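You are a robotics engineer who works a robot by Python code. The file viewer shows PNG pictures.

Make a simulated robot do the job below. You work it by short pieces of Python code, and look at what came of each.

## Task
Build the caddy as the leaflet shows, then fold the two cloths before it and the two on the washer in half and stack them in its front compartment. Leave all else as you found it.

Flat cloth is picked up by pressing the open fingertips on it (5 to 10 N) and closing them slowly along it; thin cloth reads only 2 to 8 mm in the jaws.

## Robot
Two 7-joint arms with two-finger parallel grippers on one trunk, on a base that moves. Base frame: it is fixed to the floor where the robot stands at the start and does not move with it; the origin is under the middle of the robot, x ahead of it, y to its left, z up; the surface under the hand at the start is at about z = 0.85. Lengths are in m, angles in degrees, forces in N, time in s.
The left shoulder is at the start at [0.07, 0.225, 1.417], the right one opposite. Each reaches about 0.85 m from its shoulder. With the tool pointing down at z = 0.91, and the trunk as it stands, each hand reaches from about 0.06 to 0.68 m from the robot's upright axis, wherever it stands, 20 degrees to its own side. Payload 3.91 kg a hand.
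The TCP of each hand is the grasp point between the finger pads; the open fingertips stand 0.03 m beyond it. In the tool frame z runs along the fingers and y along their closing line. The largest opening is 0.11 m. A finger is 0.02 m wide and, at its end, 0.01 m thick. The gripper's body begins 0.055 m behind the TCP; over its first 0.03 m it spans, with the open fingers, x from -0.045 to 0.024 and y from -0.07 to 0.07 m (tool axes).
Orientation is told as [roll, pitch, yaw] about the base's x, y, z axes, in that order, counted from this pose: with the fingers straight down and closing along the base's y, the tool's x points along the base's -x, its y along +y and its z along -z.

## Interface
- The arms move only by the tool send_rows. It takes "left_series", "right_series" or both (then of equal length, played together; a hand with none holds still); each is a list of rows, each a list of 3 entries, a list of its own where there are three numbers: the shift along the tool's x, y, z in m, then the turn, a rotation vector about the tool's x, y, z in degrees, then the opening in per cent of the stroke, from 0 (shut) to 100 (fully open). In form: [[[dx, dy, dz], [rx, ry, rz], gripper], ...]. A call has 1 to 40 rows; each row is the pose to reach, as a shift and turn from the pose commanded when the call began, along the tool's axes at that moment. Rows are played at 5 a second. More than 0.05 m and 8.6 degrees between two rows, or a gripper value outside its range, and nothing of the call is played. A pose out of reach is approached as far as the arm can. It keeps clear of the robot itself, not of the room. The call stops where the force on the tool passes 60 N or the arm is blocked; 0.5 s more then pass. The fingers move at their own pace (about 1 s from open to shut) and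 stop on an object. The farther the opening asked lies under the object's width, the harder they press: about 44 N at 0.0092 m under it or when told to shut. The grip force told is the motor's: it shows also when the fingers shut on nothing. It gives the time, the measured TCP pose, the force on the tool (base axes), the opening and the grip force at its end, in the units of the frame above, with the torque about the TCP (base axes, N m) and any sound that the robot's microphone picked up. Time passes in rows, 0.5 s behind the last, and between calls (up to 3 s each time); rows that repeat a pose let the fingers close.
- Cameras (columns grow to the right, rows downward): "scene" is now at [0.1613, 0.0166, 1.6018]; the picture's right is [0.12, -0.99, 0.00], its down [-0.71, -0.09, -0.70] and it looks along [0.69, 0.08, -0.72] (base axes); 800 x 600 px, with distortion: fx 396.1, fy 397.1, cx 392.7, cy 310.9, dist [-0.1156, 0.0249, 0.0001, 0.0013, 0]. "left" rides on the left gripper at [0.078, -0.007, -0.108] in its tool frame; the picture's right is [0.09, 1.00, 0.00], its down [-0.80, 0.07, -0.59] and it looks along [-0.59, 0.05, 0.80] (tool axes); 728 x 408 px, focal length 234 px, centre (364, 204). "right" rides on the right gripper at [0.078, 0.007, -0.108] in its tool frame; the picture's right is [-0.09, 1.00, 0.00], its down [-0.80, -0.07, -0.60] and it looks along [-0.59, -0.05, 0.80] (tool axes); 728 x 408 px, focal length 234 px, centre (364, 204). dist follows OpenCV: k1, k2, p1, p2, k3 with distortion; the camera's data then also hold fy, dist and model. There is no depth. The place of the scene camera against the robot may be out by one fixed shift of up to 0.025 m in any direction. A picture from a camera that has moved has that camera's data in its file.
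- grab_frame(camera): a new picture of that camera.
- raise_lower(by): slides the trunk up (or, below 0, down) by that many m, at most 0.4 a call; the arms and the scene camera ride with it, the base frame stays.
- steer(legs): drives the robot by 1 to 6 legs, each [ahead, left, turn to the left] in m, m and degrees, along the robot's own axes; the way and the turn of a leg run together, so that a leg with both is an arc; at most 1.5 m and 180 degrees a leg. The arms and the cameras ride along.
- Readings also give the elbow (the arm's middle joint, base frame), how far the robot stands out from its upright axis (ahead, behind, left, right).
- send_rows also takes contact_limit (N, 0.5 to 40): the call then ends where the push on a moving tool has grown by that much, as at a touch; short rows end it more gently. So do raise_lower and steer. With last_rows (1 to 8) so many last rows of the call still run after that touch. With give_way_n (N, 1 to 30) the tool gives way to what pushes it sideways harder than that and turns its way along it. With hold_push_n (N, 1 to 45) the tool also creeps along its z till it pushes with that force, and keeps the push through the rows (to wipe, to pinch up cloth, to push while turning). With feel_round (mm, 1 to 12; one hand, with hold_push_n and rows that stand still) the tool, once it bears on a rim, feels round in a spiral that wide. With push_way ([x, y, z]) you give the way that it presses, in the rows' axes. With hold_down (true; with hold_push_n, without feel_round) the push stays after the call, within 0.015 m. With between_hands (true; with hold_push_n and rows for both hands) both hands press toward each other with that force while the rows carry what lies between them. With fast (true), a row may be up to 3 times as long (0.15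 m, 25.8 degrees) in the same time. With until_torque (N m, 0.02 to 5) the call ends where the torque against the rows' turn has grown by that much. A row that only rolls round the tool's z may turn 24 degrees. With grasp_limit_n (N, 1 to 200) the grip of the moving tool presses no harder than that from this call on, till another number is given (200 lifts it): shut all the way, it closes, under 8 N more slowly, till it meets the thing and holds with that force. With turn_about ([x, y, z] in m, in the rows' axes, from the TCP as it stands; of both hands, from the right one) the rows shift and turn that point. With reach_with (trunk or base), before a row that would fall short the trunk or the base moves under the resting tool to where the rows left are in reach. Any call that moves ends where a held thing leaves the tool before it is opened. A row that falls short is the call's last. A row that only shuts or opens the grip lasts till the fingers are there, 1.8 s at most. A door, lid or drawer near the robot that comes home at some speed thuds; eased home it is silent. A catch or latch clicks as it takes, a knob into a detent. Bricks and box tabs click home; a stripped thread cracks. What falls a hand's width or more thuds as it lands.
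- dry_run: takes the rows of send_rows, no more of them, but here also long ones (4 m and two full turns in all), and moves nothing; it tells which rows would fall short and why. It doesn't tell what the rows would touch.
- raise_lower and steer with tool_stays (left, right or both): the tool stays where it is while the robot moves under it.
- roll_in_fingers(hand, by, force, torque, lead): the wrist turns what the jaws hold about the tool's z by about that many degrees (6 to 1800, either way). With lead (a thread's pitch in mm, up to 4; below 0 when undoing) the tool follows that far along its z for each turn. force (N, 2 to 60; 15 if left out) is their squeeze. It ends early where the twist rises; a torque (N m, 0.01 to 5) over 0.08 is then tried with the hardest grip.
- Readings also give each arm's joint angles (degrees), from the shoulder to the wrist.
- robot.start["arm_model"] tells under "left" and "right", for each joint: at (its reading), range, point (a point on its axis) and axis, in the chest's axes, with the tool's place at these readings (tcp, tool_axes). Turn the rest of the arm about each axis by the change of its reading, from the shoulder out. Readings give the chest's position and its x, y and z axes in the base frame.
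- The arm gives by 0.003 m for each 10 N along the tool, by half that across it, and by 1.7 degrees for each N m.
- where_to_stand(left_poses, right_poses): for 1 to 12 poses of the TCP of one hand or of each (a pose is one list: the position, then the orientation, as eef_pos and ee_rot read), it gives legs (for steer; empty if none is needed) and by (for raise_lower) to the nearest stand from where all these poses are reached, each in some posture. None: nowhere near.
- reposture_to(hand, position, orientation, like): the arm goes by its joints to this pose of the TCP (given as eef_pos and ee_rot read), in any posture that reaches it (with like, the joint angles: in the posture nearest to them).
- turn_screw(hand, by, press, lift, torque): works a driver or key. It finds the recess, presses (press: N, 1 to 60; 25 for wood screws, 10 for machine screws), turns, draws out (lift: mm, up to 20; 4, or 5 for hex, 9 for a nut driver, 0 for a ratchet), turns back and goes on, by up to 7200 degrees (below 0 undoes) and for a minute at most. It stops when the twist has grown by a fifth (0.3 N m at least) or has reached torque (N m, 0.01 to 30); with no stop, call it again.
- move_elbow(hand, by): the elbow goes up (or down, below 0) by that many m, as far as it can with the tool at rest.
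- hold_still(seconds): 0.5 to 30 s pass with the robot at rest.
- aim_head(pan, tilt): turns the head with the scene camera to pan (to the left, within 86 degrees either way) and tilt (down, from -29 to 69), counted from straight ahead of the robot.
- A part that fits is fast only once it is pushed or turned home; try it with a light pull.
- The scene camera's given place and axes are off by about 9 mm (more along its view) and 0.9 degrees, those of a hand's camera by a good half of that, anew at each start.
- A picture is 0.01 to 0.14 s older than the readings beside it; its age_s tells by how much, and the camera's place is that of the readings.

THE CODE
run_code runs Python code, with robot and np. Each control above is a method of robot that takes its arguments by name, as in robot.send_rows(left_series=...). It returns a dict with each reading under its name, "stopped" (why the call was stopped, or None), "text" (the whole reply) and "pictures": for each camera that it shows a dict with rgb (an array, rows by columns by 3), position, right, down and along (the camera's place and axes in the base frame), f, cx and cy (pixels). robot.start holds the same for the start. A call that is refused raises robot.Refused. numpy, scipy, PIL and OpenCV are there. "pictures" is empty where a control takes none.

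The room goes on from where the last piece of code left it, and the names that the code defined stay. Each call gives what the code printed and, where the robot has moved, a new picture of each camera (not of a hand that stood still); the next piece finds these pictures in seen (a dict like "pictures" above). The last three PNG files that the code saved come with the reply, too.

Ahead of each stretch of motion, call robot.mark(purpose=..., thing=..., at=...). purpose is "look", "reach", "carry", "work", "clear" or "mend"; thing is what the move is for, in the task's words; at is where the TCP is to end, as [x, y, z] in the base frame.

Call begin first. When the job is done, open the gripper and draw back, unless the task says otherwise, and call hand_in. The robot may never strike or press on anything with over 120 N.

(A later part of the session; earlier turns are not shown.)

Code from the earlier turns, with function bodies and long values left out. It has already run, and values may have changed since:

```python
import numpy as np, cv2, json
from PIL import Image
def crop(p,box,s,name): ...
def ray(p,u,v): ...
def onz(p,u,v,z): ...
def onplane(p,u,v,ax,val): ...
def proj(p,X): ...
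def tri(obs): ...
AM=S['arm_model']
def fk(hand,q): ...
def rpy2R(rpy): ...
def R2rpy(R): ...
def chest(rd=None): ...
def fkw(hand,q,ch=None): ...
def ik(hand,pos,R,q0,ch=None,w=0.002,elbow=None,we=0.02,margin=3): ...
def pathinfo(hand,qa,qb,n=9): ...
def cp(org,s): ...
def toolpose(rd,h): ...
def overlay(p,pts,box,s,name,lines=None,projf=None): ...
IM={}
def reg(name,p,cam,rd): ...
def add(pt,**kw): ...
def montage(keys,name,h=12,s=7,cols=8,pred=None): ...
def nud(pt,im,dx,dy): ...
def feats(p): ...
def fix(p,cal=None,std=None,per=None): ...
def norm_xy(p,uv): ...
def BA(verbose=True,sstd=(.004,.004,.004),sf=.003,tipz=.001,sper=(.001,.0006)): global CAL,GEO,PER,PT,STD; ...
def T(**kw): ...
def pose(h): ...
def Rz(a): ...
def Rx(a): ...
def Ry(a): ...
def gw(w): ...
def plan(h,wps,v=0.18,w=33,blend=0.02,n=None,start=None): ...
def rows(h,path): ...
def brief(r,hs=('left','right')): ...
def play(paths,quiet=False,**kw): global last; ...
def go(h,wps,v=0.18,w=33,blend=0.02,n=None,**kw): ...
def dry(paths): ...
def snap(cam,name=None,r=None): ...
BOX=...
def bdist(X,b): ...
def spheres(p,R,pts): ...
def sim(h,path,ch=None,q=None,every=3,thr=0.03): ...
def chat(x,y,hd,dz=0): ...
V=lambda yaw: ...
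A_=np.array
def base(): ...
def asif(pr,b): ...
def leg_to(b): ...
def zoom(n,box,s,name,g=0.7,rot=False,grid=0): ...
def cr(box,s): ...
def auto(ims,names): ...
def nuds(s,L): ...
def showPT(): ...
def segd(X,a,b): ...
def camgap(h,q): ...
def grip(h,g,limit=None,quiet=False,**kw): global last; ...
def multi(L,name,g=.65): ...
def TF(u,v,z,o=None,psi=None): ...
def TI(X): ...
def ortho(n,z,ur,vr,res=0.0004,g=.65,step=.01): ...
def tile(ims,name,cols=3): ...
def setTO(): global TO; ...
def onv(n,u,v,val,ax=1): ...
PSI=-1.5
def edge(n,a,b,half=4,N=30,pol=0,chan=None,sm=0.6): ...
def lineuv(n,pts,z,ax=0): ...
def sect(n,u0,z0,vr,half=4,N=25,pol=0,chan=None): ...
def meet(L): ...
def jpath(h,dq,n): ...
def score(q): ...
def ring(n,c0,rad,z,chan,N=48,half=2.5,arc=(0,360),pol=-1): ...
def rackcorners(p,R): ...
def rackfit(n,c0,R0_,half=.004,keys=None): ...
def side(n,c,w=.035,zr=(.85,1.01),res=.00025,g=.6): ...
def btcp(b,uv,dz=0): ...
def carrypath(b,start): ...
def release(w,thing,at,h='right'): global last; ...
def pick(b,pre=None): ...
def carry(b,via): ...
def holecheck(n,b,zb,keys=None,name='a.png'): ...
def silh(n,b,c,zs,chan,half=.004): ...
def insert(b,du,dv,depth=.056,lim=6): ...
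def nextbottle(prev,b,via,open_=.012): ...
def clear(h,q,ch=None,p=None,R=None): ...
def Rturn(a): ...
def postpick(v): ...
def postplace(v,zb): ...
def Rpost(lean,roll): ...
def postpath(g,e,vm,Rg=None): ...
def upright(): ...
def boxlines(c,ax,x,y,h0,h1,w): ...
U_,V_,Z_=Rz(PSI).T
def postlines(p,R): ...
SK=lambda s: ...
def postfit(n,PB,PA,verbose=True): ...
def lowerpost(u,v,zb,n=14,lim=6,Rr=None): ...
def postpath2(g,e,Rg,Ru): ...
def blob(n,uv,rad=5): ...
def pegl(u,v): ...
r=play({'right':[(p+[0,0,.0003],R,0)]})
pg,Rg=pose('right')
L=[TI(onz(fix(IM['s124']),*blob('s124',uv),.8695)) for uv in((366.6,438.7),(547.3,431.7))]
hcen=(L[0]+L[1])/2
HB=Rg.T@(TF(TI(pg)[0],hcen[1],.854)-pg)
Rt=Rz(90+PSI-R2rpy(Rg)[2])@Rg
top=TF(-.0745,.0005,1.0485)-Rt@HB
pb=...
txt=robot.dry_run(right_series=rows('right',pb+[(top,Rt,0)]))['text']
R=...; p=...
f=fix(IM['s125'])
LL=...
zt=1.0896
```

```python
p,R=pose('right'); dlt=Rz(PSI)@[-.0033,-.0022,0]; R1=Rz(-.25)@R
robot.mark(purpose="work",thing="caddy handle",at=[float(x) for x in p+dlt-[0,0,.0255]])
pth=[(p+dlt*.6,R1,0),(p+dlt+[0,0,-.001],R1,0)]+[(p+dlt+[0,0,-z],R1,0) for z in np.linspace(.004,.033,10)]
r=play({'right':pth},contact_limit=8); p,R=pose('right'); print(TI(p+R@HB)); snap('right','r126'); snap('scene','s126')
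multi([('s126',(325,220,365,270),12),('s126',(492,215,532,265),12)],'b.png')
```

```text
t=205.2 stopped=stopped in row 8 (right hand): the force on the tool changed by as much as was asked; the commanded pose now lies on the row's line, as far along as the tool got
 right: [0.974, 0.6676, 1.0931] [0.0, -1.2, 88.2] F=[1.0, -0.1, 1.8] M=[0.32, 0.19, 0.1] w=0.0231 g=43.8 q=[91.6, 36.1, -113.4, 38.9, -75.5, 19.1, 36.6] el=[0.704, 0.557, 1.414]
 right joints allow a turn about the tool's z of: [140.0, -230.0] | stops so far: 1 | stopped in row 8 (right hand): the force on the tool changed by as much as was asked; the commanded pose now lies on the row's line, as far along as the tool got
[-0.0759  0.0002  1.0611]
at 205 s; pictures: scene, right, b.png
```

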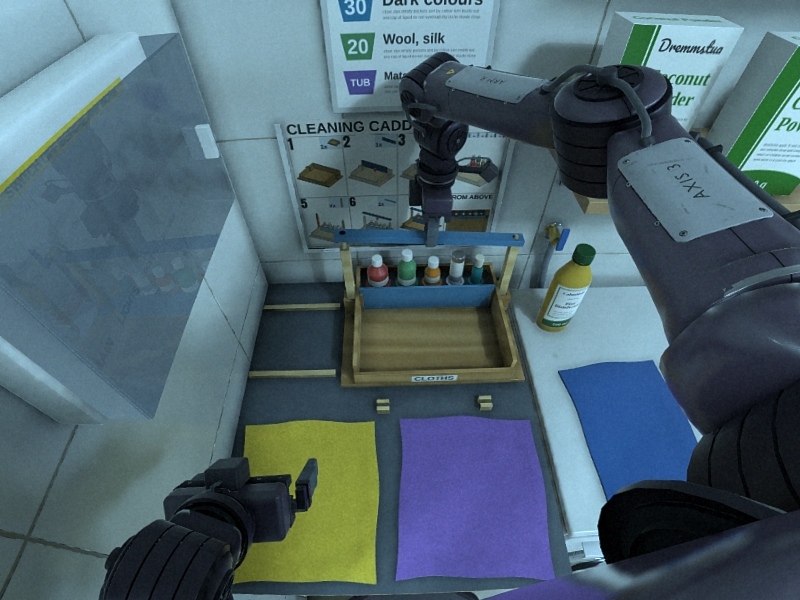

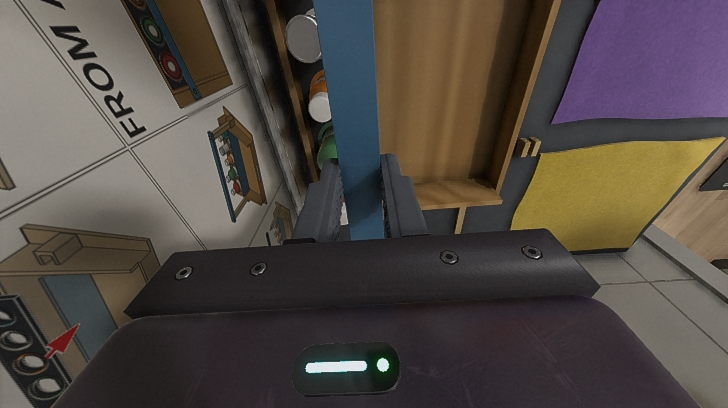

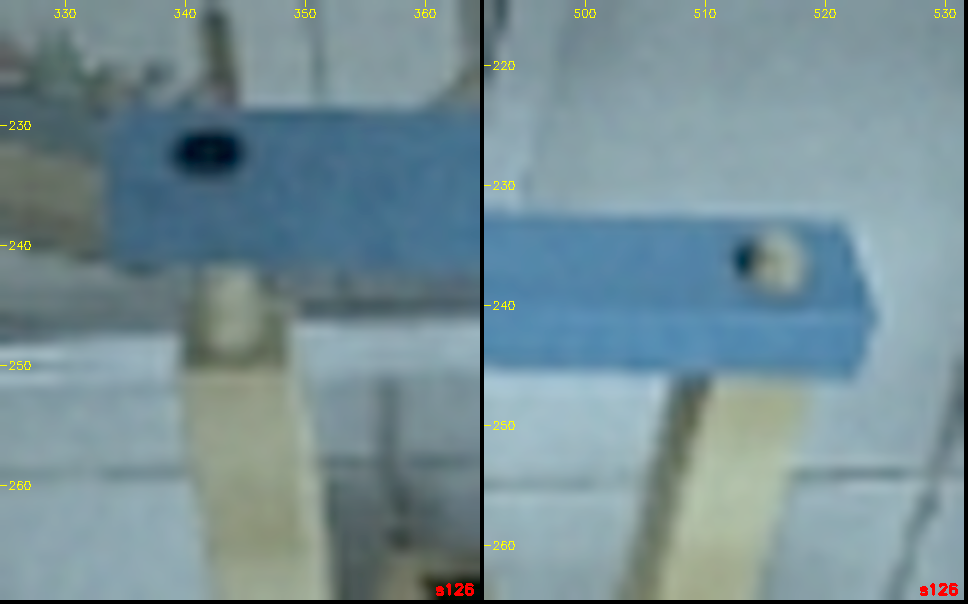

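```python
f=fix(IM['s126'])
c_=blob('s126',(342,232.3),4); print(c_,[TI(onz(f,*c_,z)) for z in(1.084,1.086,1.088)])
print('R peg top',TI(onz(f,516,236.3,1.0685)))
snap('left','l126')
for n in('s123','s125','s126'):
    ff=fix(IM[n]); 
    eL=edge(n,(340.3,252),(341.6,264),half=2,N=8); eF=edge(n,(342,250.2),(347,250.2),half=2,N=5)
    print(n,'left edge v',np.median([onv(n,u,v,-.0835,0)[1] for u,v in eL]).round(4),'front edge u',np.median([TI(onz(ff,u,v,1.0485))[0] for u,v in eF]).round(4))
e1=edge('s126',(350,228.6),(405,229.3),half=3,N=12,chan=[-1,0,1]); print([TI(onz(f,u,v,z))[:2] for (u,v),z in zip(e1[[0,-1]],(1.085,1.078))])
multi([('l126',(270,160,350,240),8),('s126',(330,222,360,262),16)],'b.png')
p,R=pose('right')
for u,v in((314,8),(336,145),(374,8),(380,145)): pass
print(lineuv('r126',edge('r126',(313,8),(336,145),half=4,chan=[-1,0,1]),1.073)); print(lineuv('r126',edge('r126',(373,8),(380,145),half=4,chan=[-1,0,1]),1.073))
```

```text
(np.float64(341.935604755326), np.float64(232.12498391031)) [array([-0.073 ,  0.1688,  1.084 ]), array([-0.0754,  0.1684,  1.086 ]), array([-0.0778,  0.1681,  1.088 ])]
R peg top [-0.077  -0.1663  1.0685]
s123 left edge v 0.1769 front edge u -0.0845
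s125 left edge v 0.1764 front edge u -0.0845
s126 left edge v 0.178 front edge u -0.0855
[array([-0.0643,  0.1538]), array([-0.0614,  0.0486])]
at0 -0.0631 mid -0.0637 slope 0.70 deg rms 0.0001 range -0.078..-0.021
at0 -0.0869 mid -0.0871 slope 0.17 deg rms 0.0000 range -0.076..-0.018
at 205 s; pictures: b.png
```

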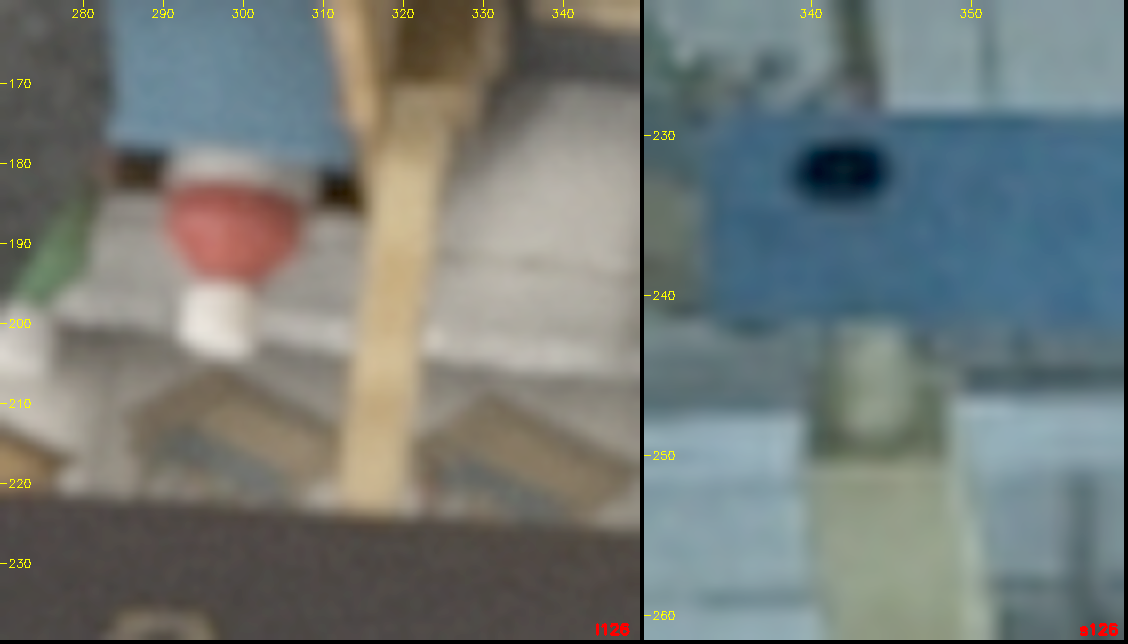

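```python
p,R=pose('right')
robot.mark(purpose="work",thing="caddy handle",at=[float(x) for x in p-[0,0,.012]])
last=robot.send_rows(right_series=[[[0,0,0],[0,0,0],0.]]*8,hold_push_n=14); brief(last,('right',))
p,R=pose('right'); print(TI(p+R@HB)); snap('right','r127'); snap('scene','s127')
multi([('s127',(325,220,365,270),12),('s127',(492,215,532,265),12)],'b.png')
```

```text
t=206.9 stopped=None
 right: [0.974, 0.6681, 1.093] [-0.2, -1.2, 88.2] F=[-0.3, -0.7, 13.2] M=[0.48, -0.02, 0.08] w=0.0231 g=44.2 q=[91.2, 35.2, -113.7, 37.3, -75.4, 19.6, 36.0] el=[0.704, 0.562, 1.413]
 right joints allow a turn about the tool's z of: [140.0, -230.0] | stops so far: 1
[-0.0758  0.0007  1.061 ]
at 207 s; pictures: scene, b.png
```

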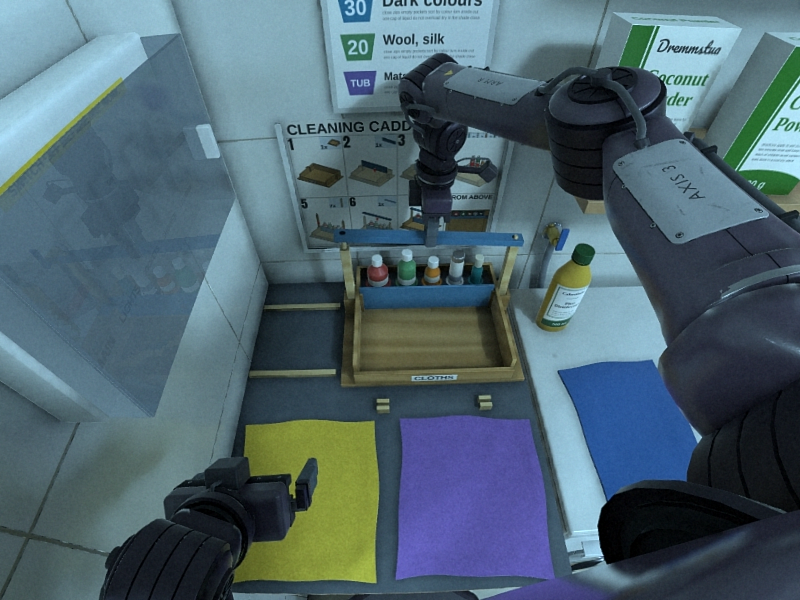

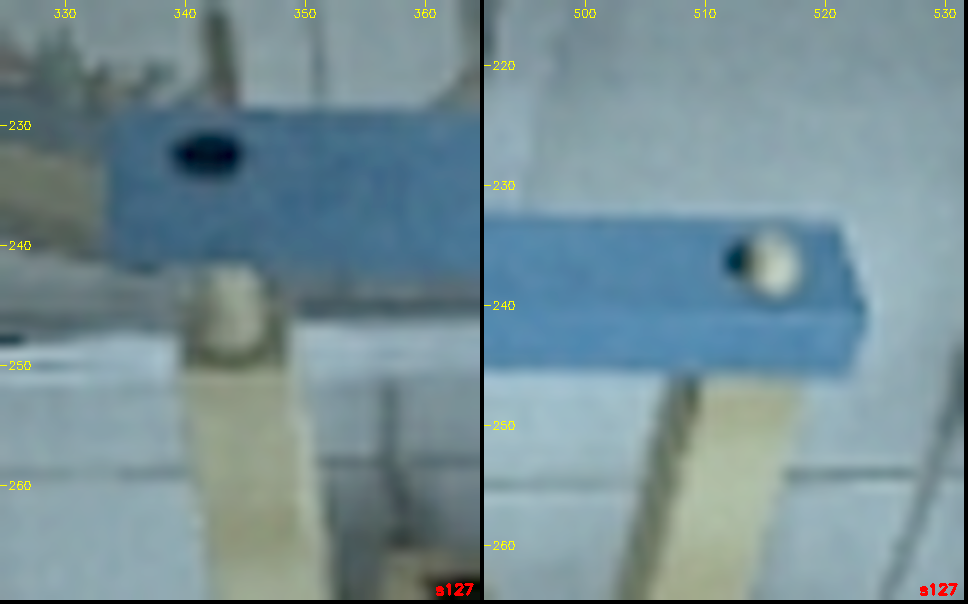

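```python
robot.mark(purpose="mend",thing="caddy handle",at=[float(x) for x in p+[0,-.002,.003]])
last=robot.send_rows(right_series=[[[0,0,0],[0,0,0],0.]]*2,hold_push_n=1); brief(last,('right',))
p,R=pose('right'); dlt=Rz(PSI)@[-.0003,-.0024,0]
play({'right':[(p+[0,0,.0035],R,0),(p+[0,0,.0035]+dlt,R,0)]}); p,R=pose('right'); print(TI(p+R@HB)); snap('right','r128'); snap('scene','s128')
def leftcheck(n,zb):
    ff=fix(IM[n]); 
    eL=edge(n,(340.3,252),(341.6,264),half=2,N=8); eF=edge(n,(342,250.2),(347,250.2),half=2,N=5)
    print(n,'post centre',(np.median([TI(onz(ff,u,v,1.0485))[0] for u,v in eF])+.009).round(4),(np.median([onv(n,u,v,-.0835,0)[1] for u,v in eL])-.009).round(4))
    g=IM[n]['rgb'][224:238,336:350].astype(float).sum(2); j=np.unravel_index(cv2.GaussianBlur(g,(0,0),1.5).argmin(),g.shape); c_=blob(n,blob(n,(336+j[1],224+j[0]),4),4); print(' hole top',np.round(c_,2),TI(onz(ff,*c_,zb+.016)))
leftcheck('s127',1.070); leftcheck('s128',1.070+TI(p+R@HB)[2]-1.061)
multi([('s128',(325,220,365,270),12),('s128',(492,215,532,265),12)],'b.png')
```

```text
t=207.7 stopped=None
 right: [0.975, 0.6672, 1.0934] [0.0, -1.0, 88.3] F=[0.0, 0.5, 3.6] M=[0.35, 0.05, 0.05] w=0.0231 g=43.7 q=[91.5, 35.6, -113.6, 38.0, -75.7, 19.2, 36.1] el=[0.704, 0.56, 1.414]
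 right joints allow a turn about the tool's z of: [140.0, -230.0] | stops so far: 1
t=209.0 stopped=None
 right: [0.9725, 0.6638, 1.0962] [-0.1, -0.2, 88.3] F=[0.9, 0.0, -0.6] M=[0.0, 0.18, 0.01] w=0.0231 g=44.3 q=[92.2, 36.6, -113.4, 39.9, -76.3, 17.9, 36.7] el=[0.704, 0.555, 1.417]
 right joints allow a turn about the tool's z of: [140.0, -230.0] | stops so far: 1
[-0.0772 -0.0042  1.0642]
s127 post centre -0.0769 0.1692
 hole top [341.96 232.44] [-0.0766  0.1685  1.086 ]
s128 post centre -0.0765 0.1675
 hole top [344.16 232.87] [-0.0816  0.1634  1.0892]
at 209 s; pictures: scene, right, b.png
```

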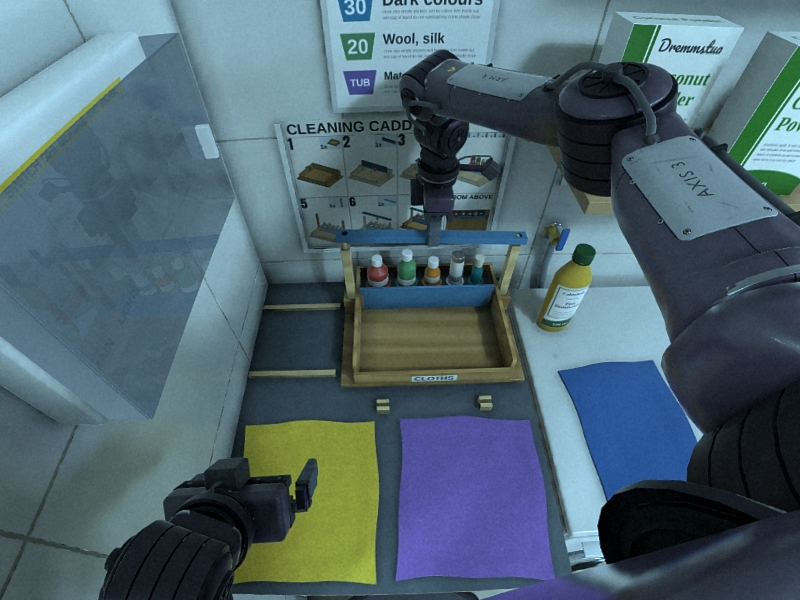

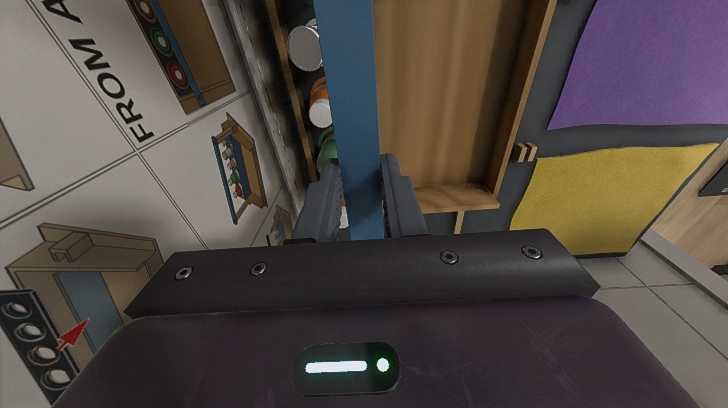

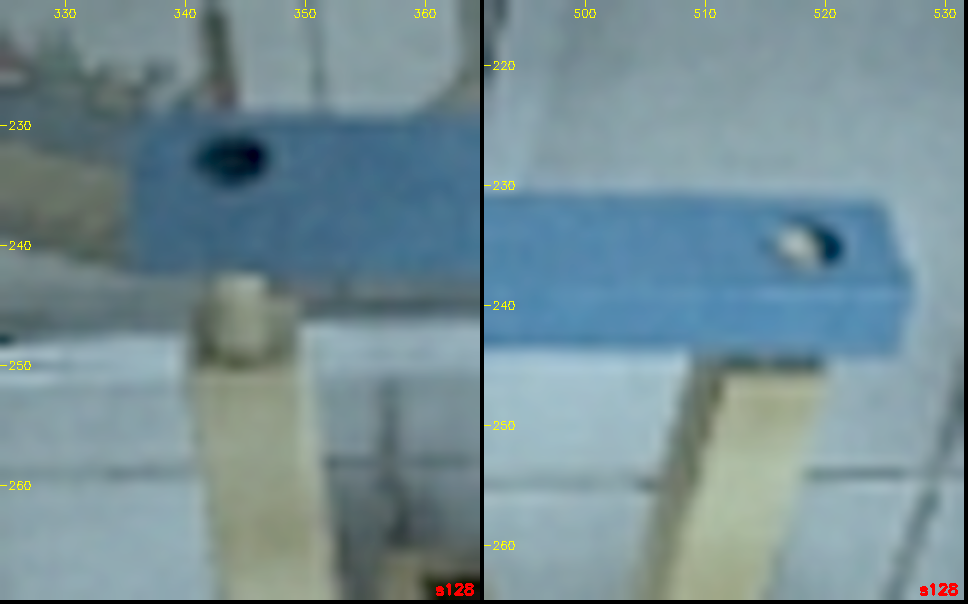

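```python
p,R=pose('right'); dlt=Rz(PSI)@[.0003,.0030,0]
robot.mark(purpose="mend",thing="caddy handle",at=[float(x) for x in p+dlt-[0,0,.016]])
play({'right':[(p+[0,0,.0015]+dlt*.4,R,0),(p+[0,0,.0015]+dlt,R,0)]}); p,R=pose('right'); print(TI(p+R@HB)); snap('right','r129'); snap('scene','s129')
leftcheck('s129',1.072)
for n,z in(('r128',1.076),('r129',1.0775)): print(lineuv(n,edge(n,(313,8),(336,145),half=4,chan=[-1,0,1]),z),'|',lineuv(n,edge(n,(373,8),(380,145),half=4,chan=[-1,0,1]),z))
multi([('s129',(325,220,365,270),12),('s129',(492,215,532,265),12)],'b.png')
```

```text
t=209.8 stopped=None
 right: [0.972, 0.6669, 1.0971] [-0.1, -0.2, 88.3] F=[0.8, -0.2, -0.7] M=[0.0, 0.1, 0.02] w=0.0231 g=44.0 q=[92.2, 36.3, -113.3, 39.9, -76.5, 17.9, 36.9] el=[0.704, 0.556, 1.417]
 right joints allow a turn about the tool's z of: [140.0, -230.0] | stops so far: 1
[-0.0778 -0.0011  1.0651]
s129 post centre -0.0763 0.1681
 hole top [342.6  232.69] [-0.0795  0.1668  1.088 ]
at0 -0.0642 mid -0.0647 slope 0.57 deg rms 0.0000 range -0.082..-0.025 | at0 -0.0881 mid -0.0883 slope 0.19 deg rms 0.0000 range -0.080..-0.022
at0 -0.0649 mid -0.0654 slope 0.50 deg rms 0.0001 range -0.079..-0.022 | at0 -0.0887 mid -0.0888 slope 0.14 deg rms 0.0000 range -0.077..-0.020
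at 210 s; pictures: scene, right, b.png
```

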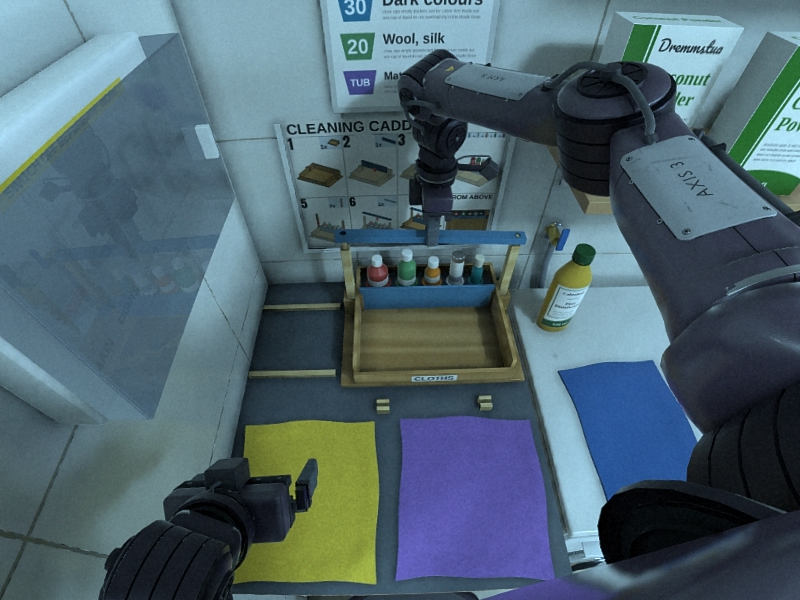

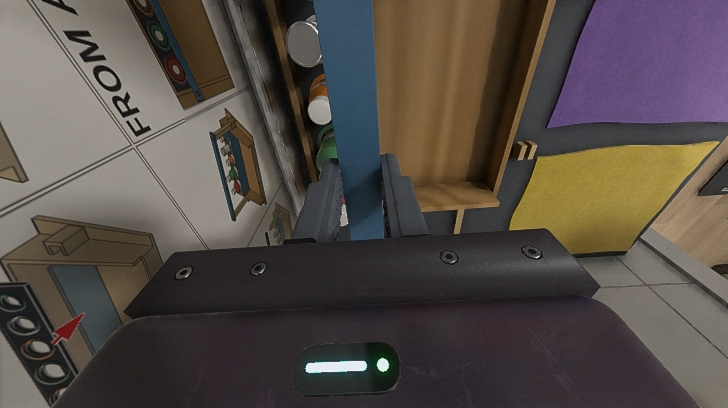

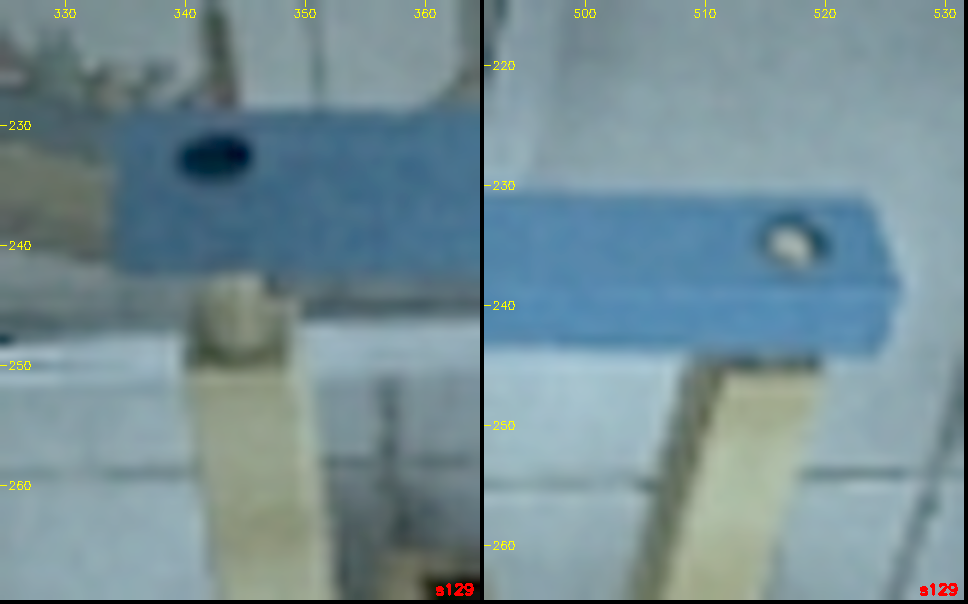

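```python
p,R=pose('right')
pth=[(p+[0,0,-z],R,0) for z in np.linspace(.002,.026,10)]
r=play({'right':pth},contact_limit=8); p,R=pose('right'); print(TI(p+R@HB)); snap('right','r130'); snap('scene','s130')
multi([('s130',(325,220,365,270),12),('s130',(492,215,532,265),12)],'b.png')
```

```text
t=211.9 stopped=stopped in row 8 (right hand): the force on the tool changed by as much as was asked; the commanded pose now lies on the row's line, as far along as the tool got
 right: [0.9727, 0.6673, 1.0827] [0.0, 0.8, 88.3] F=[0.0, 0.1, 2.8] M=[-0.29, 0.12, 0.07] w=0.0231 g=43.9 q=[90.3, 34.4, -114.0, 37.1, -75.6, 18.2, 36.5] el=[0.704, 0.566, 1.408]
 right joints allow a turn about the tool's z of: [140.0, -230.0] | stops so far: 1 | stopped in row 8 (right hand): the force on the tool changed by as much as was asked; the commanded pose now lies on the row's line, as far along as the tool got
[-0.0772 -0.0012  1.0507]
at 212 s; pictures: scene, right, b.png
```

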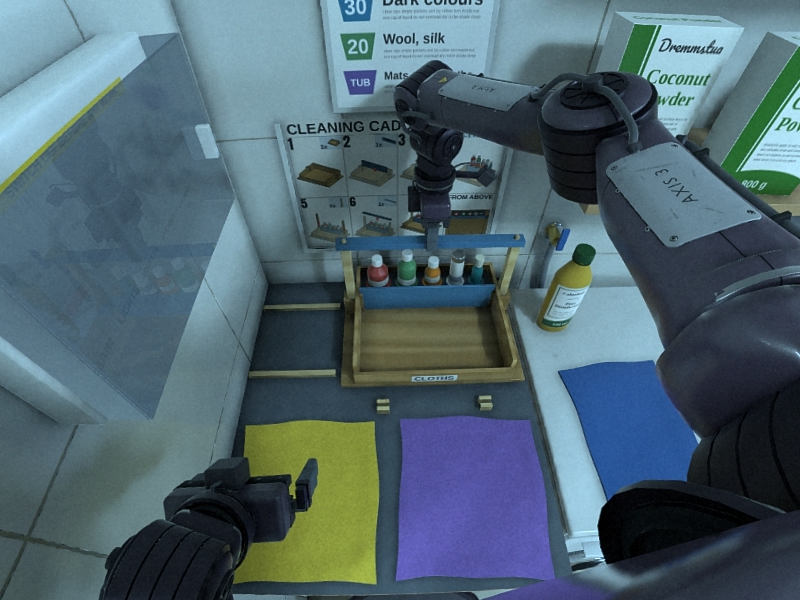

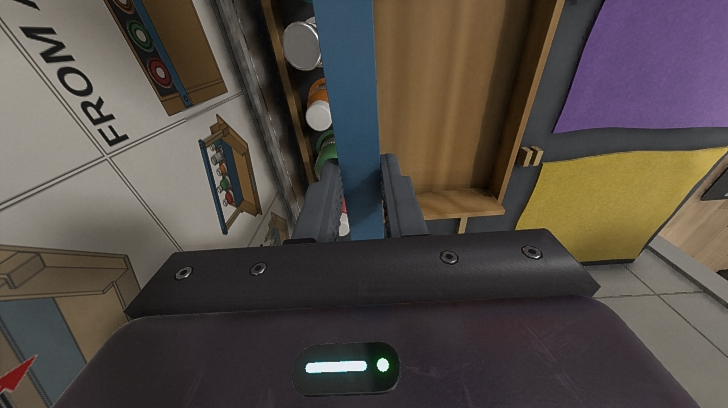

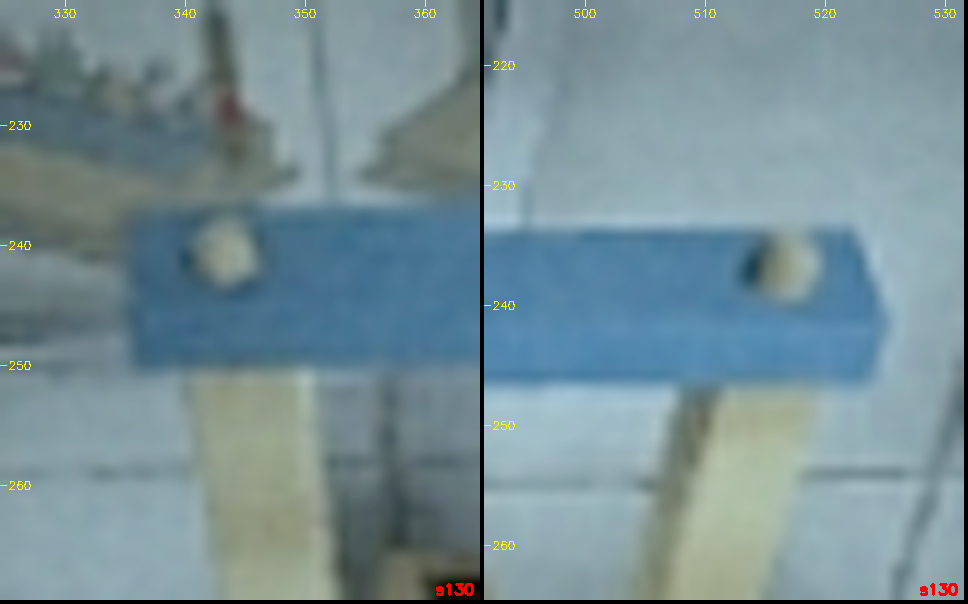

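```python
robot.mark(purpose="work",thing="caddy handle",at=[float(x) for x in p])
last=robot.send_rows(right_series=[[[0,0,0],[0,0,0],0.]]*5,hold_push_n=30); brief(last,('right',)); p,R=pose('right'); print(TI(p+R@HB)); snap('scene','s131')
last=robot.send_rows(right_series=[[[0,0,0],[0,0,0],0.]]*3,hold_push_n=1); brief(last,('right',)); p,R=pose('right'); print(TI(p+R@HB)); snap('scene','s132')
multi([('s131',(325,220,365,270),9),('s131',(492,215,532,265),9),('s132',(325,220,365,270),9),('s132',(492,215,532,265),9)],'b.png')
```

```text
t=213.1 stopped=None
 right: [0.9715, 0.6689, 1.0825] [-0.3, 0.3, 88.3] F=[0.7, -0.9, 29.0] M=[-0.5, 0.4, 0.14] w=0.0231 g=44.0 q=[89.4, 33.1, -114.2, 34.4, -75.1, 19.4, 35.5] el=[0.704, 0.573, 1.405]
 right joints allow a turn about the tool's z of: [150.0, -230.0] | stops so far: 1
[-0.0782  0.0006  1.0505]
t=214.2 stopped=None
 right: [0.9726, 0.667, 1.0833] [0.0, 0.0, 88.3] F=[-0.2, 0.2, 1.7] M=[-0.17, -0.02, 0.03] w=0.0231 g=43.5 q=[90.3, 35.1, -113.1, 37.6, -75.5, 18.0, 36.3] el=[0.704, 0.562, 1.408]
 right joints allow a turn about the tool's z of: [140.0, -230.0] | stops so far: 1
[-0.0773 -0.0011  1.0513]
at 214 s; pictures: scene, b.png
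```

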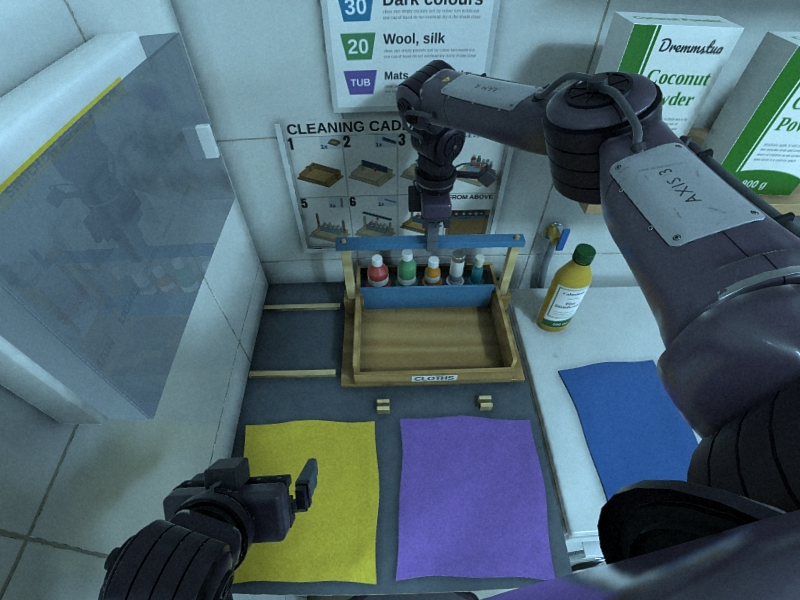

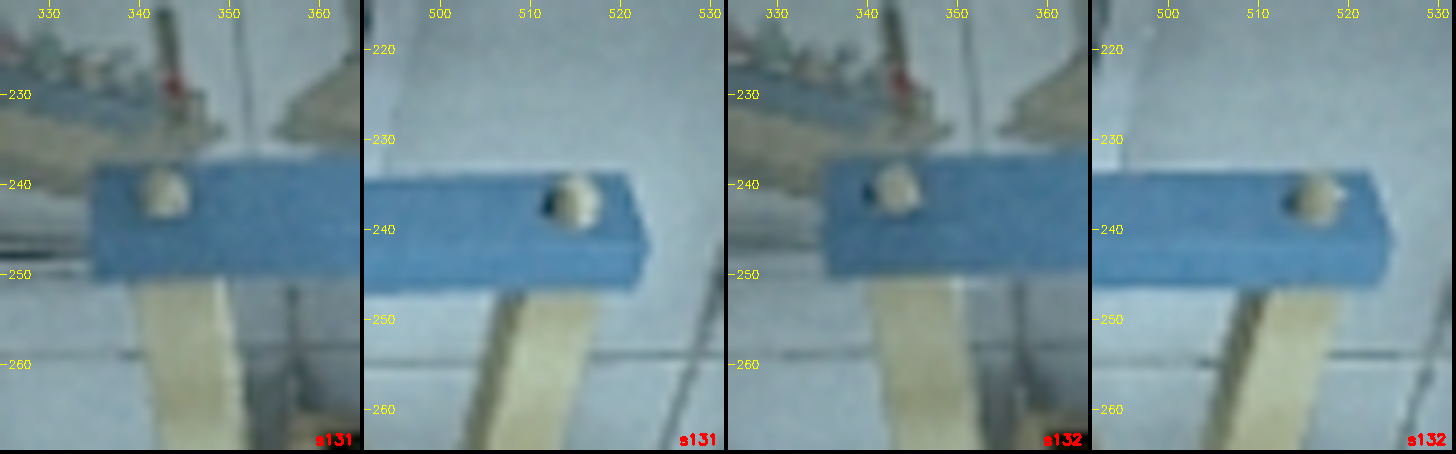

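```python
def top(n,z,xr,yr,res=.001,g=.7,step=.05,ret=False,marks=None):
    f=fix(IM[n]); xs=np.arange(xr[1],xr[0],-res); ys=np.arange(yr[1],yr[0],-res); X,Y=np.meshgrid(xs,ys,indexing='ij')
    P=np.stack([X.ravel(),Y.ravel(),np.full(X.size,z)],1); uv=proj(f,P); c=(P-f['position']); dep=c@f['along']; bad=(dep<.01)|(np.linalg.norm(c,axis=1)>dep*(1.85 if f['cam']=='scene' else 3)); uv[bad]=-10
    uv=uv.reshape(X.shape+(2,)).astype(np.float32); raw=cv2.remap(f['rgb'],uv[...,0],uv[...,1],cv2.INTER_CUBIC)
    if ret: return raw,xs,ys
    im=np.clip((raw/255.)**g*255,0,255).astype(np.uint8)
    for x in np.arange(np.ceil(xr[0]/step)*step,xr[1],step):
        yy=int(round((xr[1]-x)/res)); cv2.putText(im,'%.2f'%x,(2,yy+4),0,.38,(255,255,255),1)
        for y in np.arange(np.ceil(yr[0]/step)*step,yr[1],step): cv2.circle(im,(int(round((yr[1]-y)/res)),yy),1,(255,0,0),-1)
    for y in np.arange(np.ceil(yr[0]/step)*step,yr[1],step): cv2.putText(im,'%.2f'%y,(int(round((yr[1]-y)/res))-14,12),0,.38,(255,255,255),1)
    for m in (marks or []): cv2.drawMarker(im,(int(round((yr[1]-m[1])/res)),int(round((xr[1]-m[0])/res))),(0,255,255),cv2.MARKER_CROSS,10,1)
    return im
HUE=dict(yellow=(22,50),purple=(118,150),blue=(100,116),orange=(5,26))
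def clothmask(n,name,z,xr,yr,res=.001):
    raw,xs,ys=top(n,z,xr,yr,res,ret=True); hsv=cv2.cvtColor(cv2.GaussianBlur(raw,(0,0),1),cv2.COLOR_RGB2HSV); lo,hi=HUE[name]
    m=((hsv[...,0]>=lo)&(hsv[...,0]<=hi)&(hsv[...,1]>(150 if name=='blue' else 95))&(hsv[...,2]>30)).astype(np.uint8)
    m=cv2.morphologyEx(m,cv2.MORPH_OPEN,np.ones((5,5))); cs,_=cv2.findContours(m,cv2.RETR_EXTERNAL,cv2.CHAIN_APPROX_NONE); c=max(cs,key=cv2.contourArea)[:,0]
    return np.stack([xs[c[:,1]],ys[c[:,0]]],1)
def corners(P): return {k:P[np.argmax(P@d)].round(4) for k,d in dict(FL=(1,1),FR=(1,-1),NR=(-1,-1),NL=(-1,1)).items()}
for n,c,xr,yr in(('s132','purple',(.38,.75),(.47,.78)),('s8','yellow',(.38,.75),(.77,1.08)),('s132','yellow',(.38,.75),(.77,1.08)),('s4','blue',(.46,.85),(.14,.44)),('s0','blue',(.46,.85),(.14,.44)),('s4','orange',(.44,.78),(-.13,.17)),('s7','orange',(.44,.78),(-.13,.17))):
    print(n,c,corners(clothmask(n,c,.854,xr,yr)))
tile([top('s132',.854,(.38,.8),(.45,1.1),.0009),top('r130',.854,(.38,.8),(.45,1.1),.0009),top('s4',.854,(.42,.84),(-.15,.5),.0009),top('s2',.854,(.38,.8),(.45,1.1),.0009)],'a.png',2)
```

```text
s132 purple {'FL': array([0.702, 0.739]), 'FR': array([0.685, 0.495]), 'NR': array([0.384, 0.47 ]), 'NL': array([0.435, 0.762])}
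s8 yellow {'FL': array([0.702, 1.038]), 'FR': array([0.702, 0.795]), 'NR': array([0.431, 0.797]), 'NL': array([0.438, 0.927])}
s132 yellow {'FL': array([0.702, 1.039]), 'FR': array([0.701, 0.795]), 'NR': array([0.431, 0.797]), 'NL': array([0.435, 1.02 ])}
s4 blue {'FL': array([0.787, 0.404]), 'FR': array([0.798, 0.187]), 'NR': array([0.502, 0.174]), 'NL': array([0.503, 0.316])}
s0 blue {'FL': array([0.788, 0.402]), 'FR': array([0.798, 0.185]), 'NR': array([0.502, 0.173]), 'NL': array([0.492, 0.391])}
s4 orange {'FL': array([0.72 , 0.116]), 'FR': array([ 0.688, -0.092]), 'NR': array([ 0.479, -0.059]), 'NL': array([0.511, 0.151])}
s7 orange {'FL': array([0.72 , 0.116]), 'FR': array([ 0.688, -0.092]), 'NR': array([ 0.48, -0.06]), 'NL': array([0.511, 0.15 ])}
at 214 s; pictures: a.png
```

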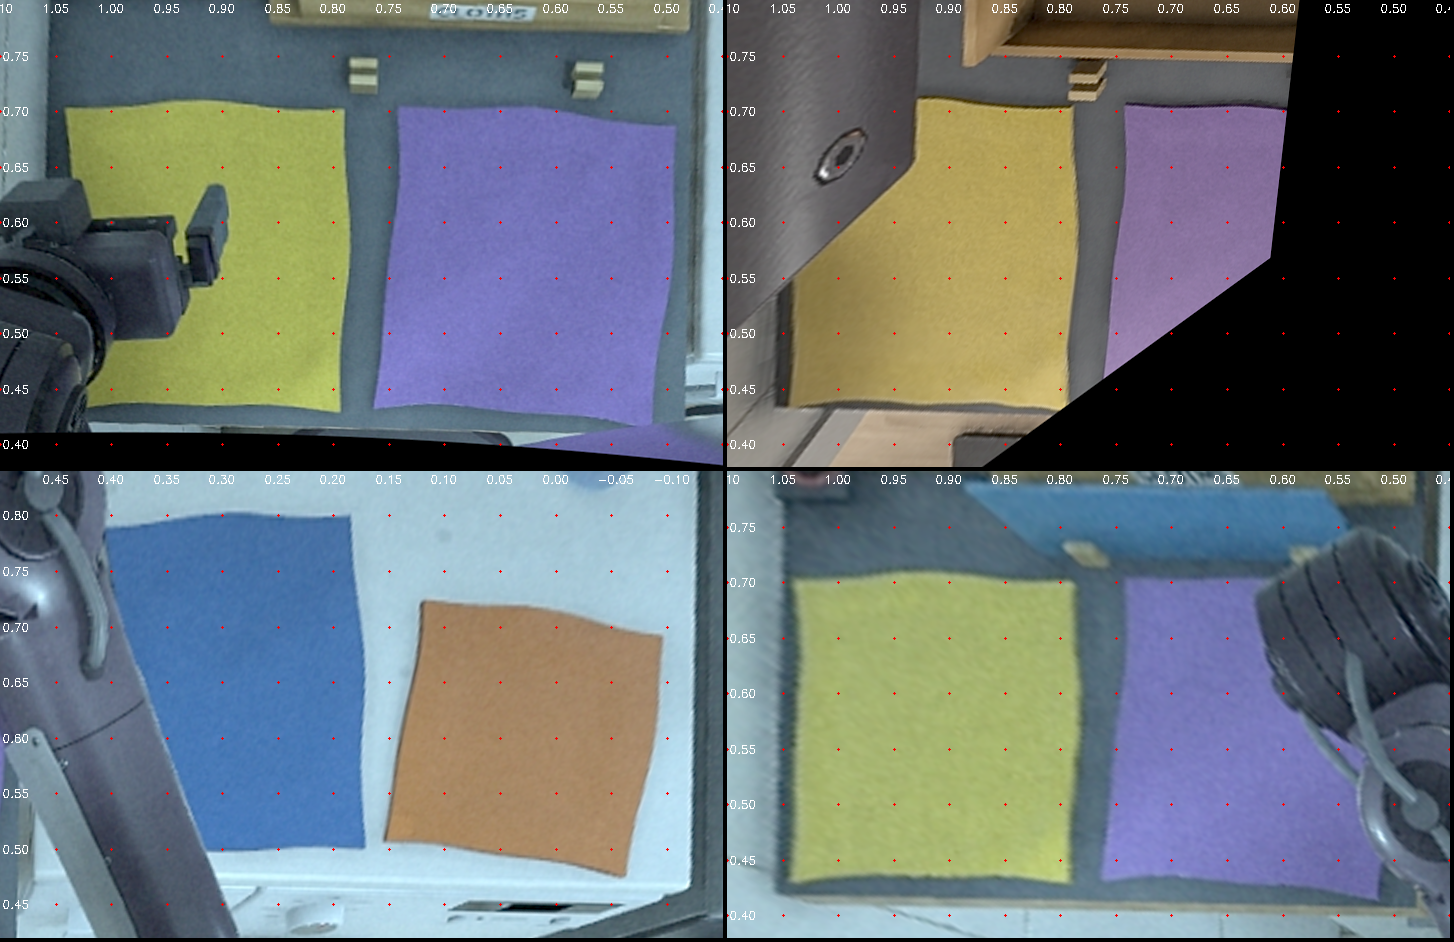

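```python
import inspect
print(BOX)
print(last['text'])
snap('scene','s140')
```

```text
{'table': ([0.4, 0.47, 0.8], [1.09, 1.08, 0.85]), 'washer': ([0.46, -0.75, 0], [1.08, 0.466, 0.85]), 'lwall': ([0.3, 1.058, 0], [1.2, 1.2, 2.5]), 'bwall': ([1.056, -1, 0.95], [1.2, 1.2, 2.5]), 'fuse': ([0.52, 0.955, 1.235], [0.88, 1.07, 1.48]), 'shelf': ([0.83, -1, 1.215], [1.08, 0.478, 1.25]), 'powder': ([0.85, -1, 1.25], [1.08, 0.45, 1.5]), 'ybottle': ([0.88, 0.345, 0.85], [0.955, 0.42, 1.08]), 'tray': ([0.77, 0.49, 0.85], [1.05, 0.83, 0.922]), 'bottles': ([0.98, 0.53, 0.85], [1.04, 0.8, 1.0]), 'postL': ([np.float64(0.9687631351221401), np.float64(0.8249090024786123), np.float64(0.86)], [np.float64(0.9892798205878086), np.float64(0.844378610011966), np.float64(1.072)]), 'postR': ([np.float64(0.9599676804906947), np.float64(0.48902414128682514), np.float64(0.86)], [np.float64(0.9804843659563632), np.float64(0.5084937488201788), np.float64(1.072)])}
clock: 214.2
left_eef_pos: [0.5246, 0.9191, 1.1138]
left_ee_rot: [-1.7, -36.9, 3.0]
left_contact_force: [0.3, -0.4, 0.1]
left_mean force: [0.57, -0.33, 0.27]
left_moment: [-0.11, 0.03, 0.05]
left_width: 0.1099
left_gripper_force: 0.1
left_joint angles: [-3.8, 30.2, -49.8, 139.1, 8.5, -79.5, 23.1]
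left_elbow: [0.108, 1.08, 1.148]
right_eef_pos: [0.9726, 0.667, 1.0833]
right_ee_rot: [0.0, 0.0, 88.3]
right_contact_force: [-0.2, 0.2, 1.7]
right_mean force: [0.25, -0.52, 8.7]
right_moment: [-0.17, -0.02, 0.03]
right_width: 0.0231
right_gripper_force: 43.5
right_joint angles: [90.3, 35.1, -113.1, 37.6, -75.5, 18.0, 36.3]
right_elbow: [0.704, 0.562, 1.408]
right joints allow a turn about the tool's z of: [140.0, -230.0]
trunk travel left (down, up): [-0.91, 0.03]
robot x, y, heading: [0.2292, 0.7301, 29.9]
stands out: [0.67, 0.26, 0.44, 0.51]
chest position: [0.2362, 0.7337, 1.4147]
chest axes: [[0.8679, 0.4968, -0.0036], [-0.4968, 0.8679, 0.001], [0.0036, 0.0009, 1.0]]
head pan, tilt: [-32.1, 50.0]
stops so far: 1
at 214 s; pictures: none, as the robot has not moved
```

```python
from PIL import Image
Image.fromarray(IM['s140']['rgb']).resize((1200,900)).save('a.png')
print(sorted([k for k in IM if k.startswith('s')],key=lambda s:(len(s),s)))
```

```text
['s0', 's2', 's3', 's4', 's5', 's6', 's7', 's8', 's9', 's12', 's13', 's14', 's16', 's17', 's18', 's19', 's20', 's21', 's22', 's23', 's24', 's25', 's26', 's27', 's28', 's29', 's31', 's104', 's108', 's112', 's113', 's115', 's118', 's120', 's121', 's122', 's123', 's124', 's125', 's126', 's127', 's128', 's129', 's130', 's131', 's132', 's140']
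at 214 s; pictures: a.png
```

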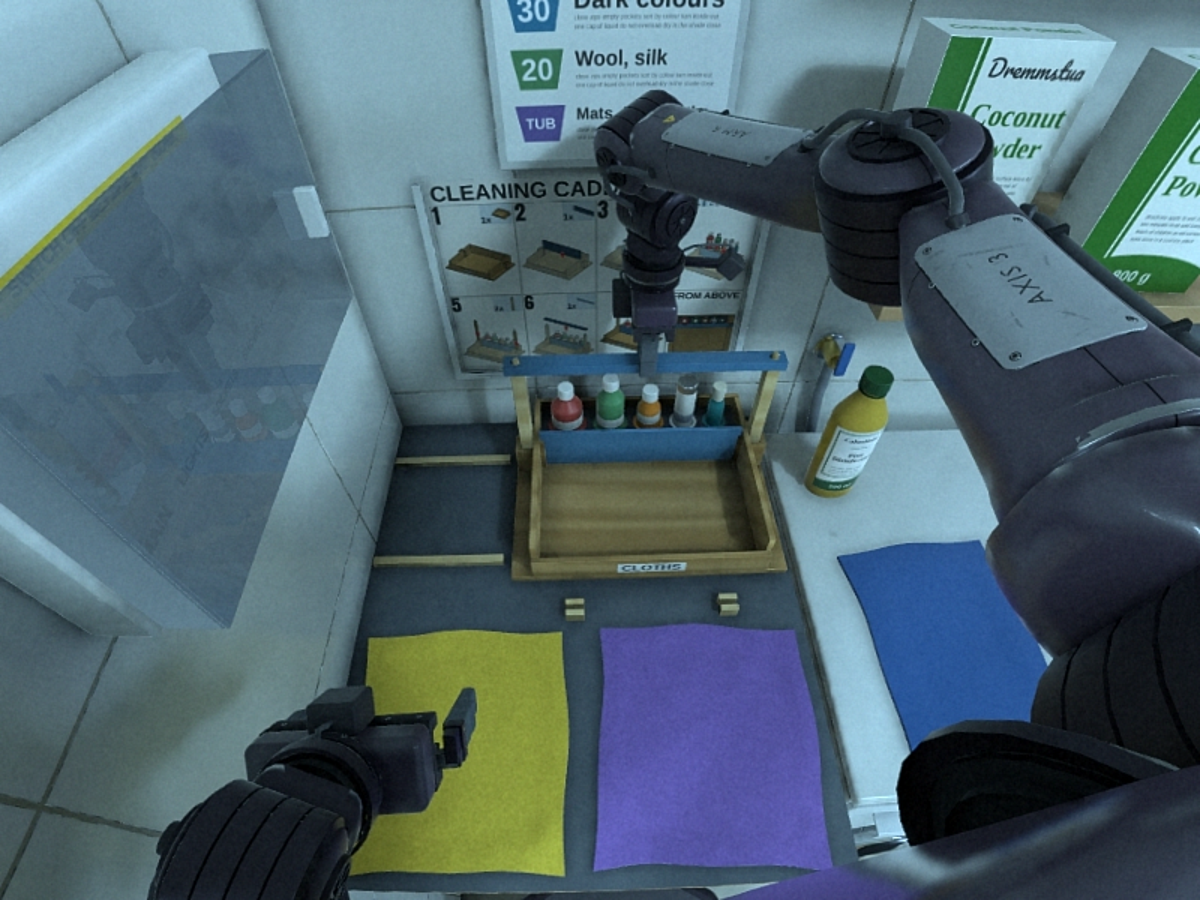

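```python
def midline(P):
    c=P.astype(np.float32)*1000; M=cv2.moments(c); cen=A_([M['m10'],M['m01']])/M['m00']/1000
    k=corners(P); d=(k['FL']-k['FR'])+(k['NL']-k['NR']); d/=np.linalg.norm(d); e=(k['FL']-k['NL'])+(k['FR']-k['NR']); e/=np.linalg.norm(e)
    a=(np.degrees(np.arctan2(-d[0],d[1]))+np.degrees(np.arctan2(e[1],e[0])))/2
    Q=(P-cen)@Rz(a)[:2,:2]
    near=np.abs(Q[:,0])<.01; side=np.abs(Q[:,1])<.09
    return dict(c=cen,a=a,l=Q[near&(Q[:,1]>0),1].mean(),r=Q[near&(Q[:,1]<0),1].mean(),f=Q[side&(Q[:,0]>0),0].mean(),n=Q[side&(Q[:,0]<0),0].mean(),k=k)
Pp=clothmask('s140','purple',.854,(.39,.75),(.46,.80)); print(midline(Pp))
Image.fromarray(top('s140',.854,(.38,1.08),(.40,1.10),.0008)).save('a.png')
BOX['handle']=([0.958,0.485,1.048],[0.99,0.85,1.068])
p0,R0r=pose('right')
path=plan('right',[(p0+[0,0,.048],None,gw(.045)),([.80,.60,1.12],None,gw(.05))],v=.15,blend=.012)
qr=sim('right',path); dry({'right':path})
SP=(0.18,0.667,0); chP=chat(*SP)
for h,yaw,y,like in (('right',86,.535,[0,0,-20,100,0,-90,-70]),('left',-94,.722,[0,0,20,100,0,-90,70])):
    for z in (.884,.95,1.0):
        q,e,a,pts=ik(h,A_([.555,y,z]),V(yaw),like,chP); print(h,z,q.round(),round(e,4),pts[3].round(2),{k:round(v,3) for k,v in clear(h,q,chP).items() if v<.06})
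print(AM['left']['range'],AM['right']['range'])
```

```text
{'c': array([0.5578, 0.6218]), 'a': np.float64(-3.00756553406508), 'l': np.float64(0.12724009444497358), 'r': np.float64(-0.12339722783437627), 'f': np.float64(0.1396558982030413), 'n': np.float64(-0.13907821125883363), 'k': {'FL': array([0.702, 0.738]), 'FR': array([0.683, 0.494]), 'NR': array([0.391, 0.464]), 'NL': array([0.435, 0.762])}}
0 [0.973 0.667 1.09 ] [  91.   34. -114.   36.  -76.   19.   36.] el [0.71 0.56 1.41]  {'bwall': 0.012}
3 [0.935 0.652 1.129] [  98.   47. -110.   60.  -80.   11.   44.] el [0.7  0.5  1.44]  {}
6 [0.856 0.622 1.124] [ 100.   64. -108.   88.  -81.    4.   55.] el [0.66 0.41 1.43]  {}
9 [0.8  0.6  1.12] [ 100.   74. -108.  103.  -82.    1.   60.] el [0.63 0.37 1.43]  {'shelf': 0.021}
every row is in reach
right 0.884 [-11.   3. -17.  97.   1. -86. -69.] 0.0 [0.21 0.43 1.12] {'trunk': 0.059}
right 0.95 [-11.   4. -17. 108.   1. -97. -69.] 0.0 [0.21 0.43 1.12] {'cam': 0.053}
right 1.0 [ -10.    3.  -18.  115.    1. -105.  -69.] 0.0 [0.22 0.43 1.12] {'cam': 0.047, 'trunk': 0.06}
left 0.884 [ -1. -20.  -6.  86.  81. -82. 169.] 0.0514 [0.26 0.79 1.14] {'trunk': -0.052}
left 0.95 [ -8. -20. -11. 101.  81. -81. 169.] 0.0485 [0.23 0.78 1.14] {'trunk': -0.064}
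left 1.0 [-13. -20. -15. 111.  81. -78. 169.] 0.0513 [0.2  0.78 1.14] {'trunk': -0.065}
[[-66.0, 170.0], [-23.0, 147.0], [-147.0, 147.0], [2.0, 144.0], [-84.0, 84.0], [-115.0, 115.0], [-172.0, 172.0]] [[-66.0, 170.0], [-23.0, 147.0], [-147.0, 147.0], [2.0, 144.0], [-84.0, 84.0], [-115.0, 115.0], [-172.0, 172.0]]
at 214 s; pictures: scene, a.png
```

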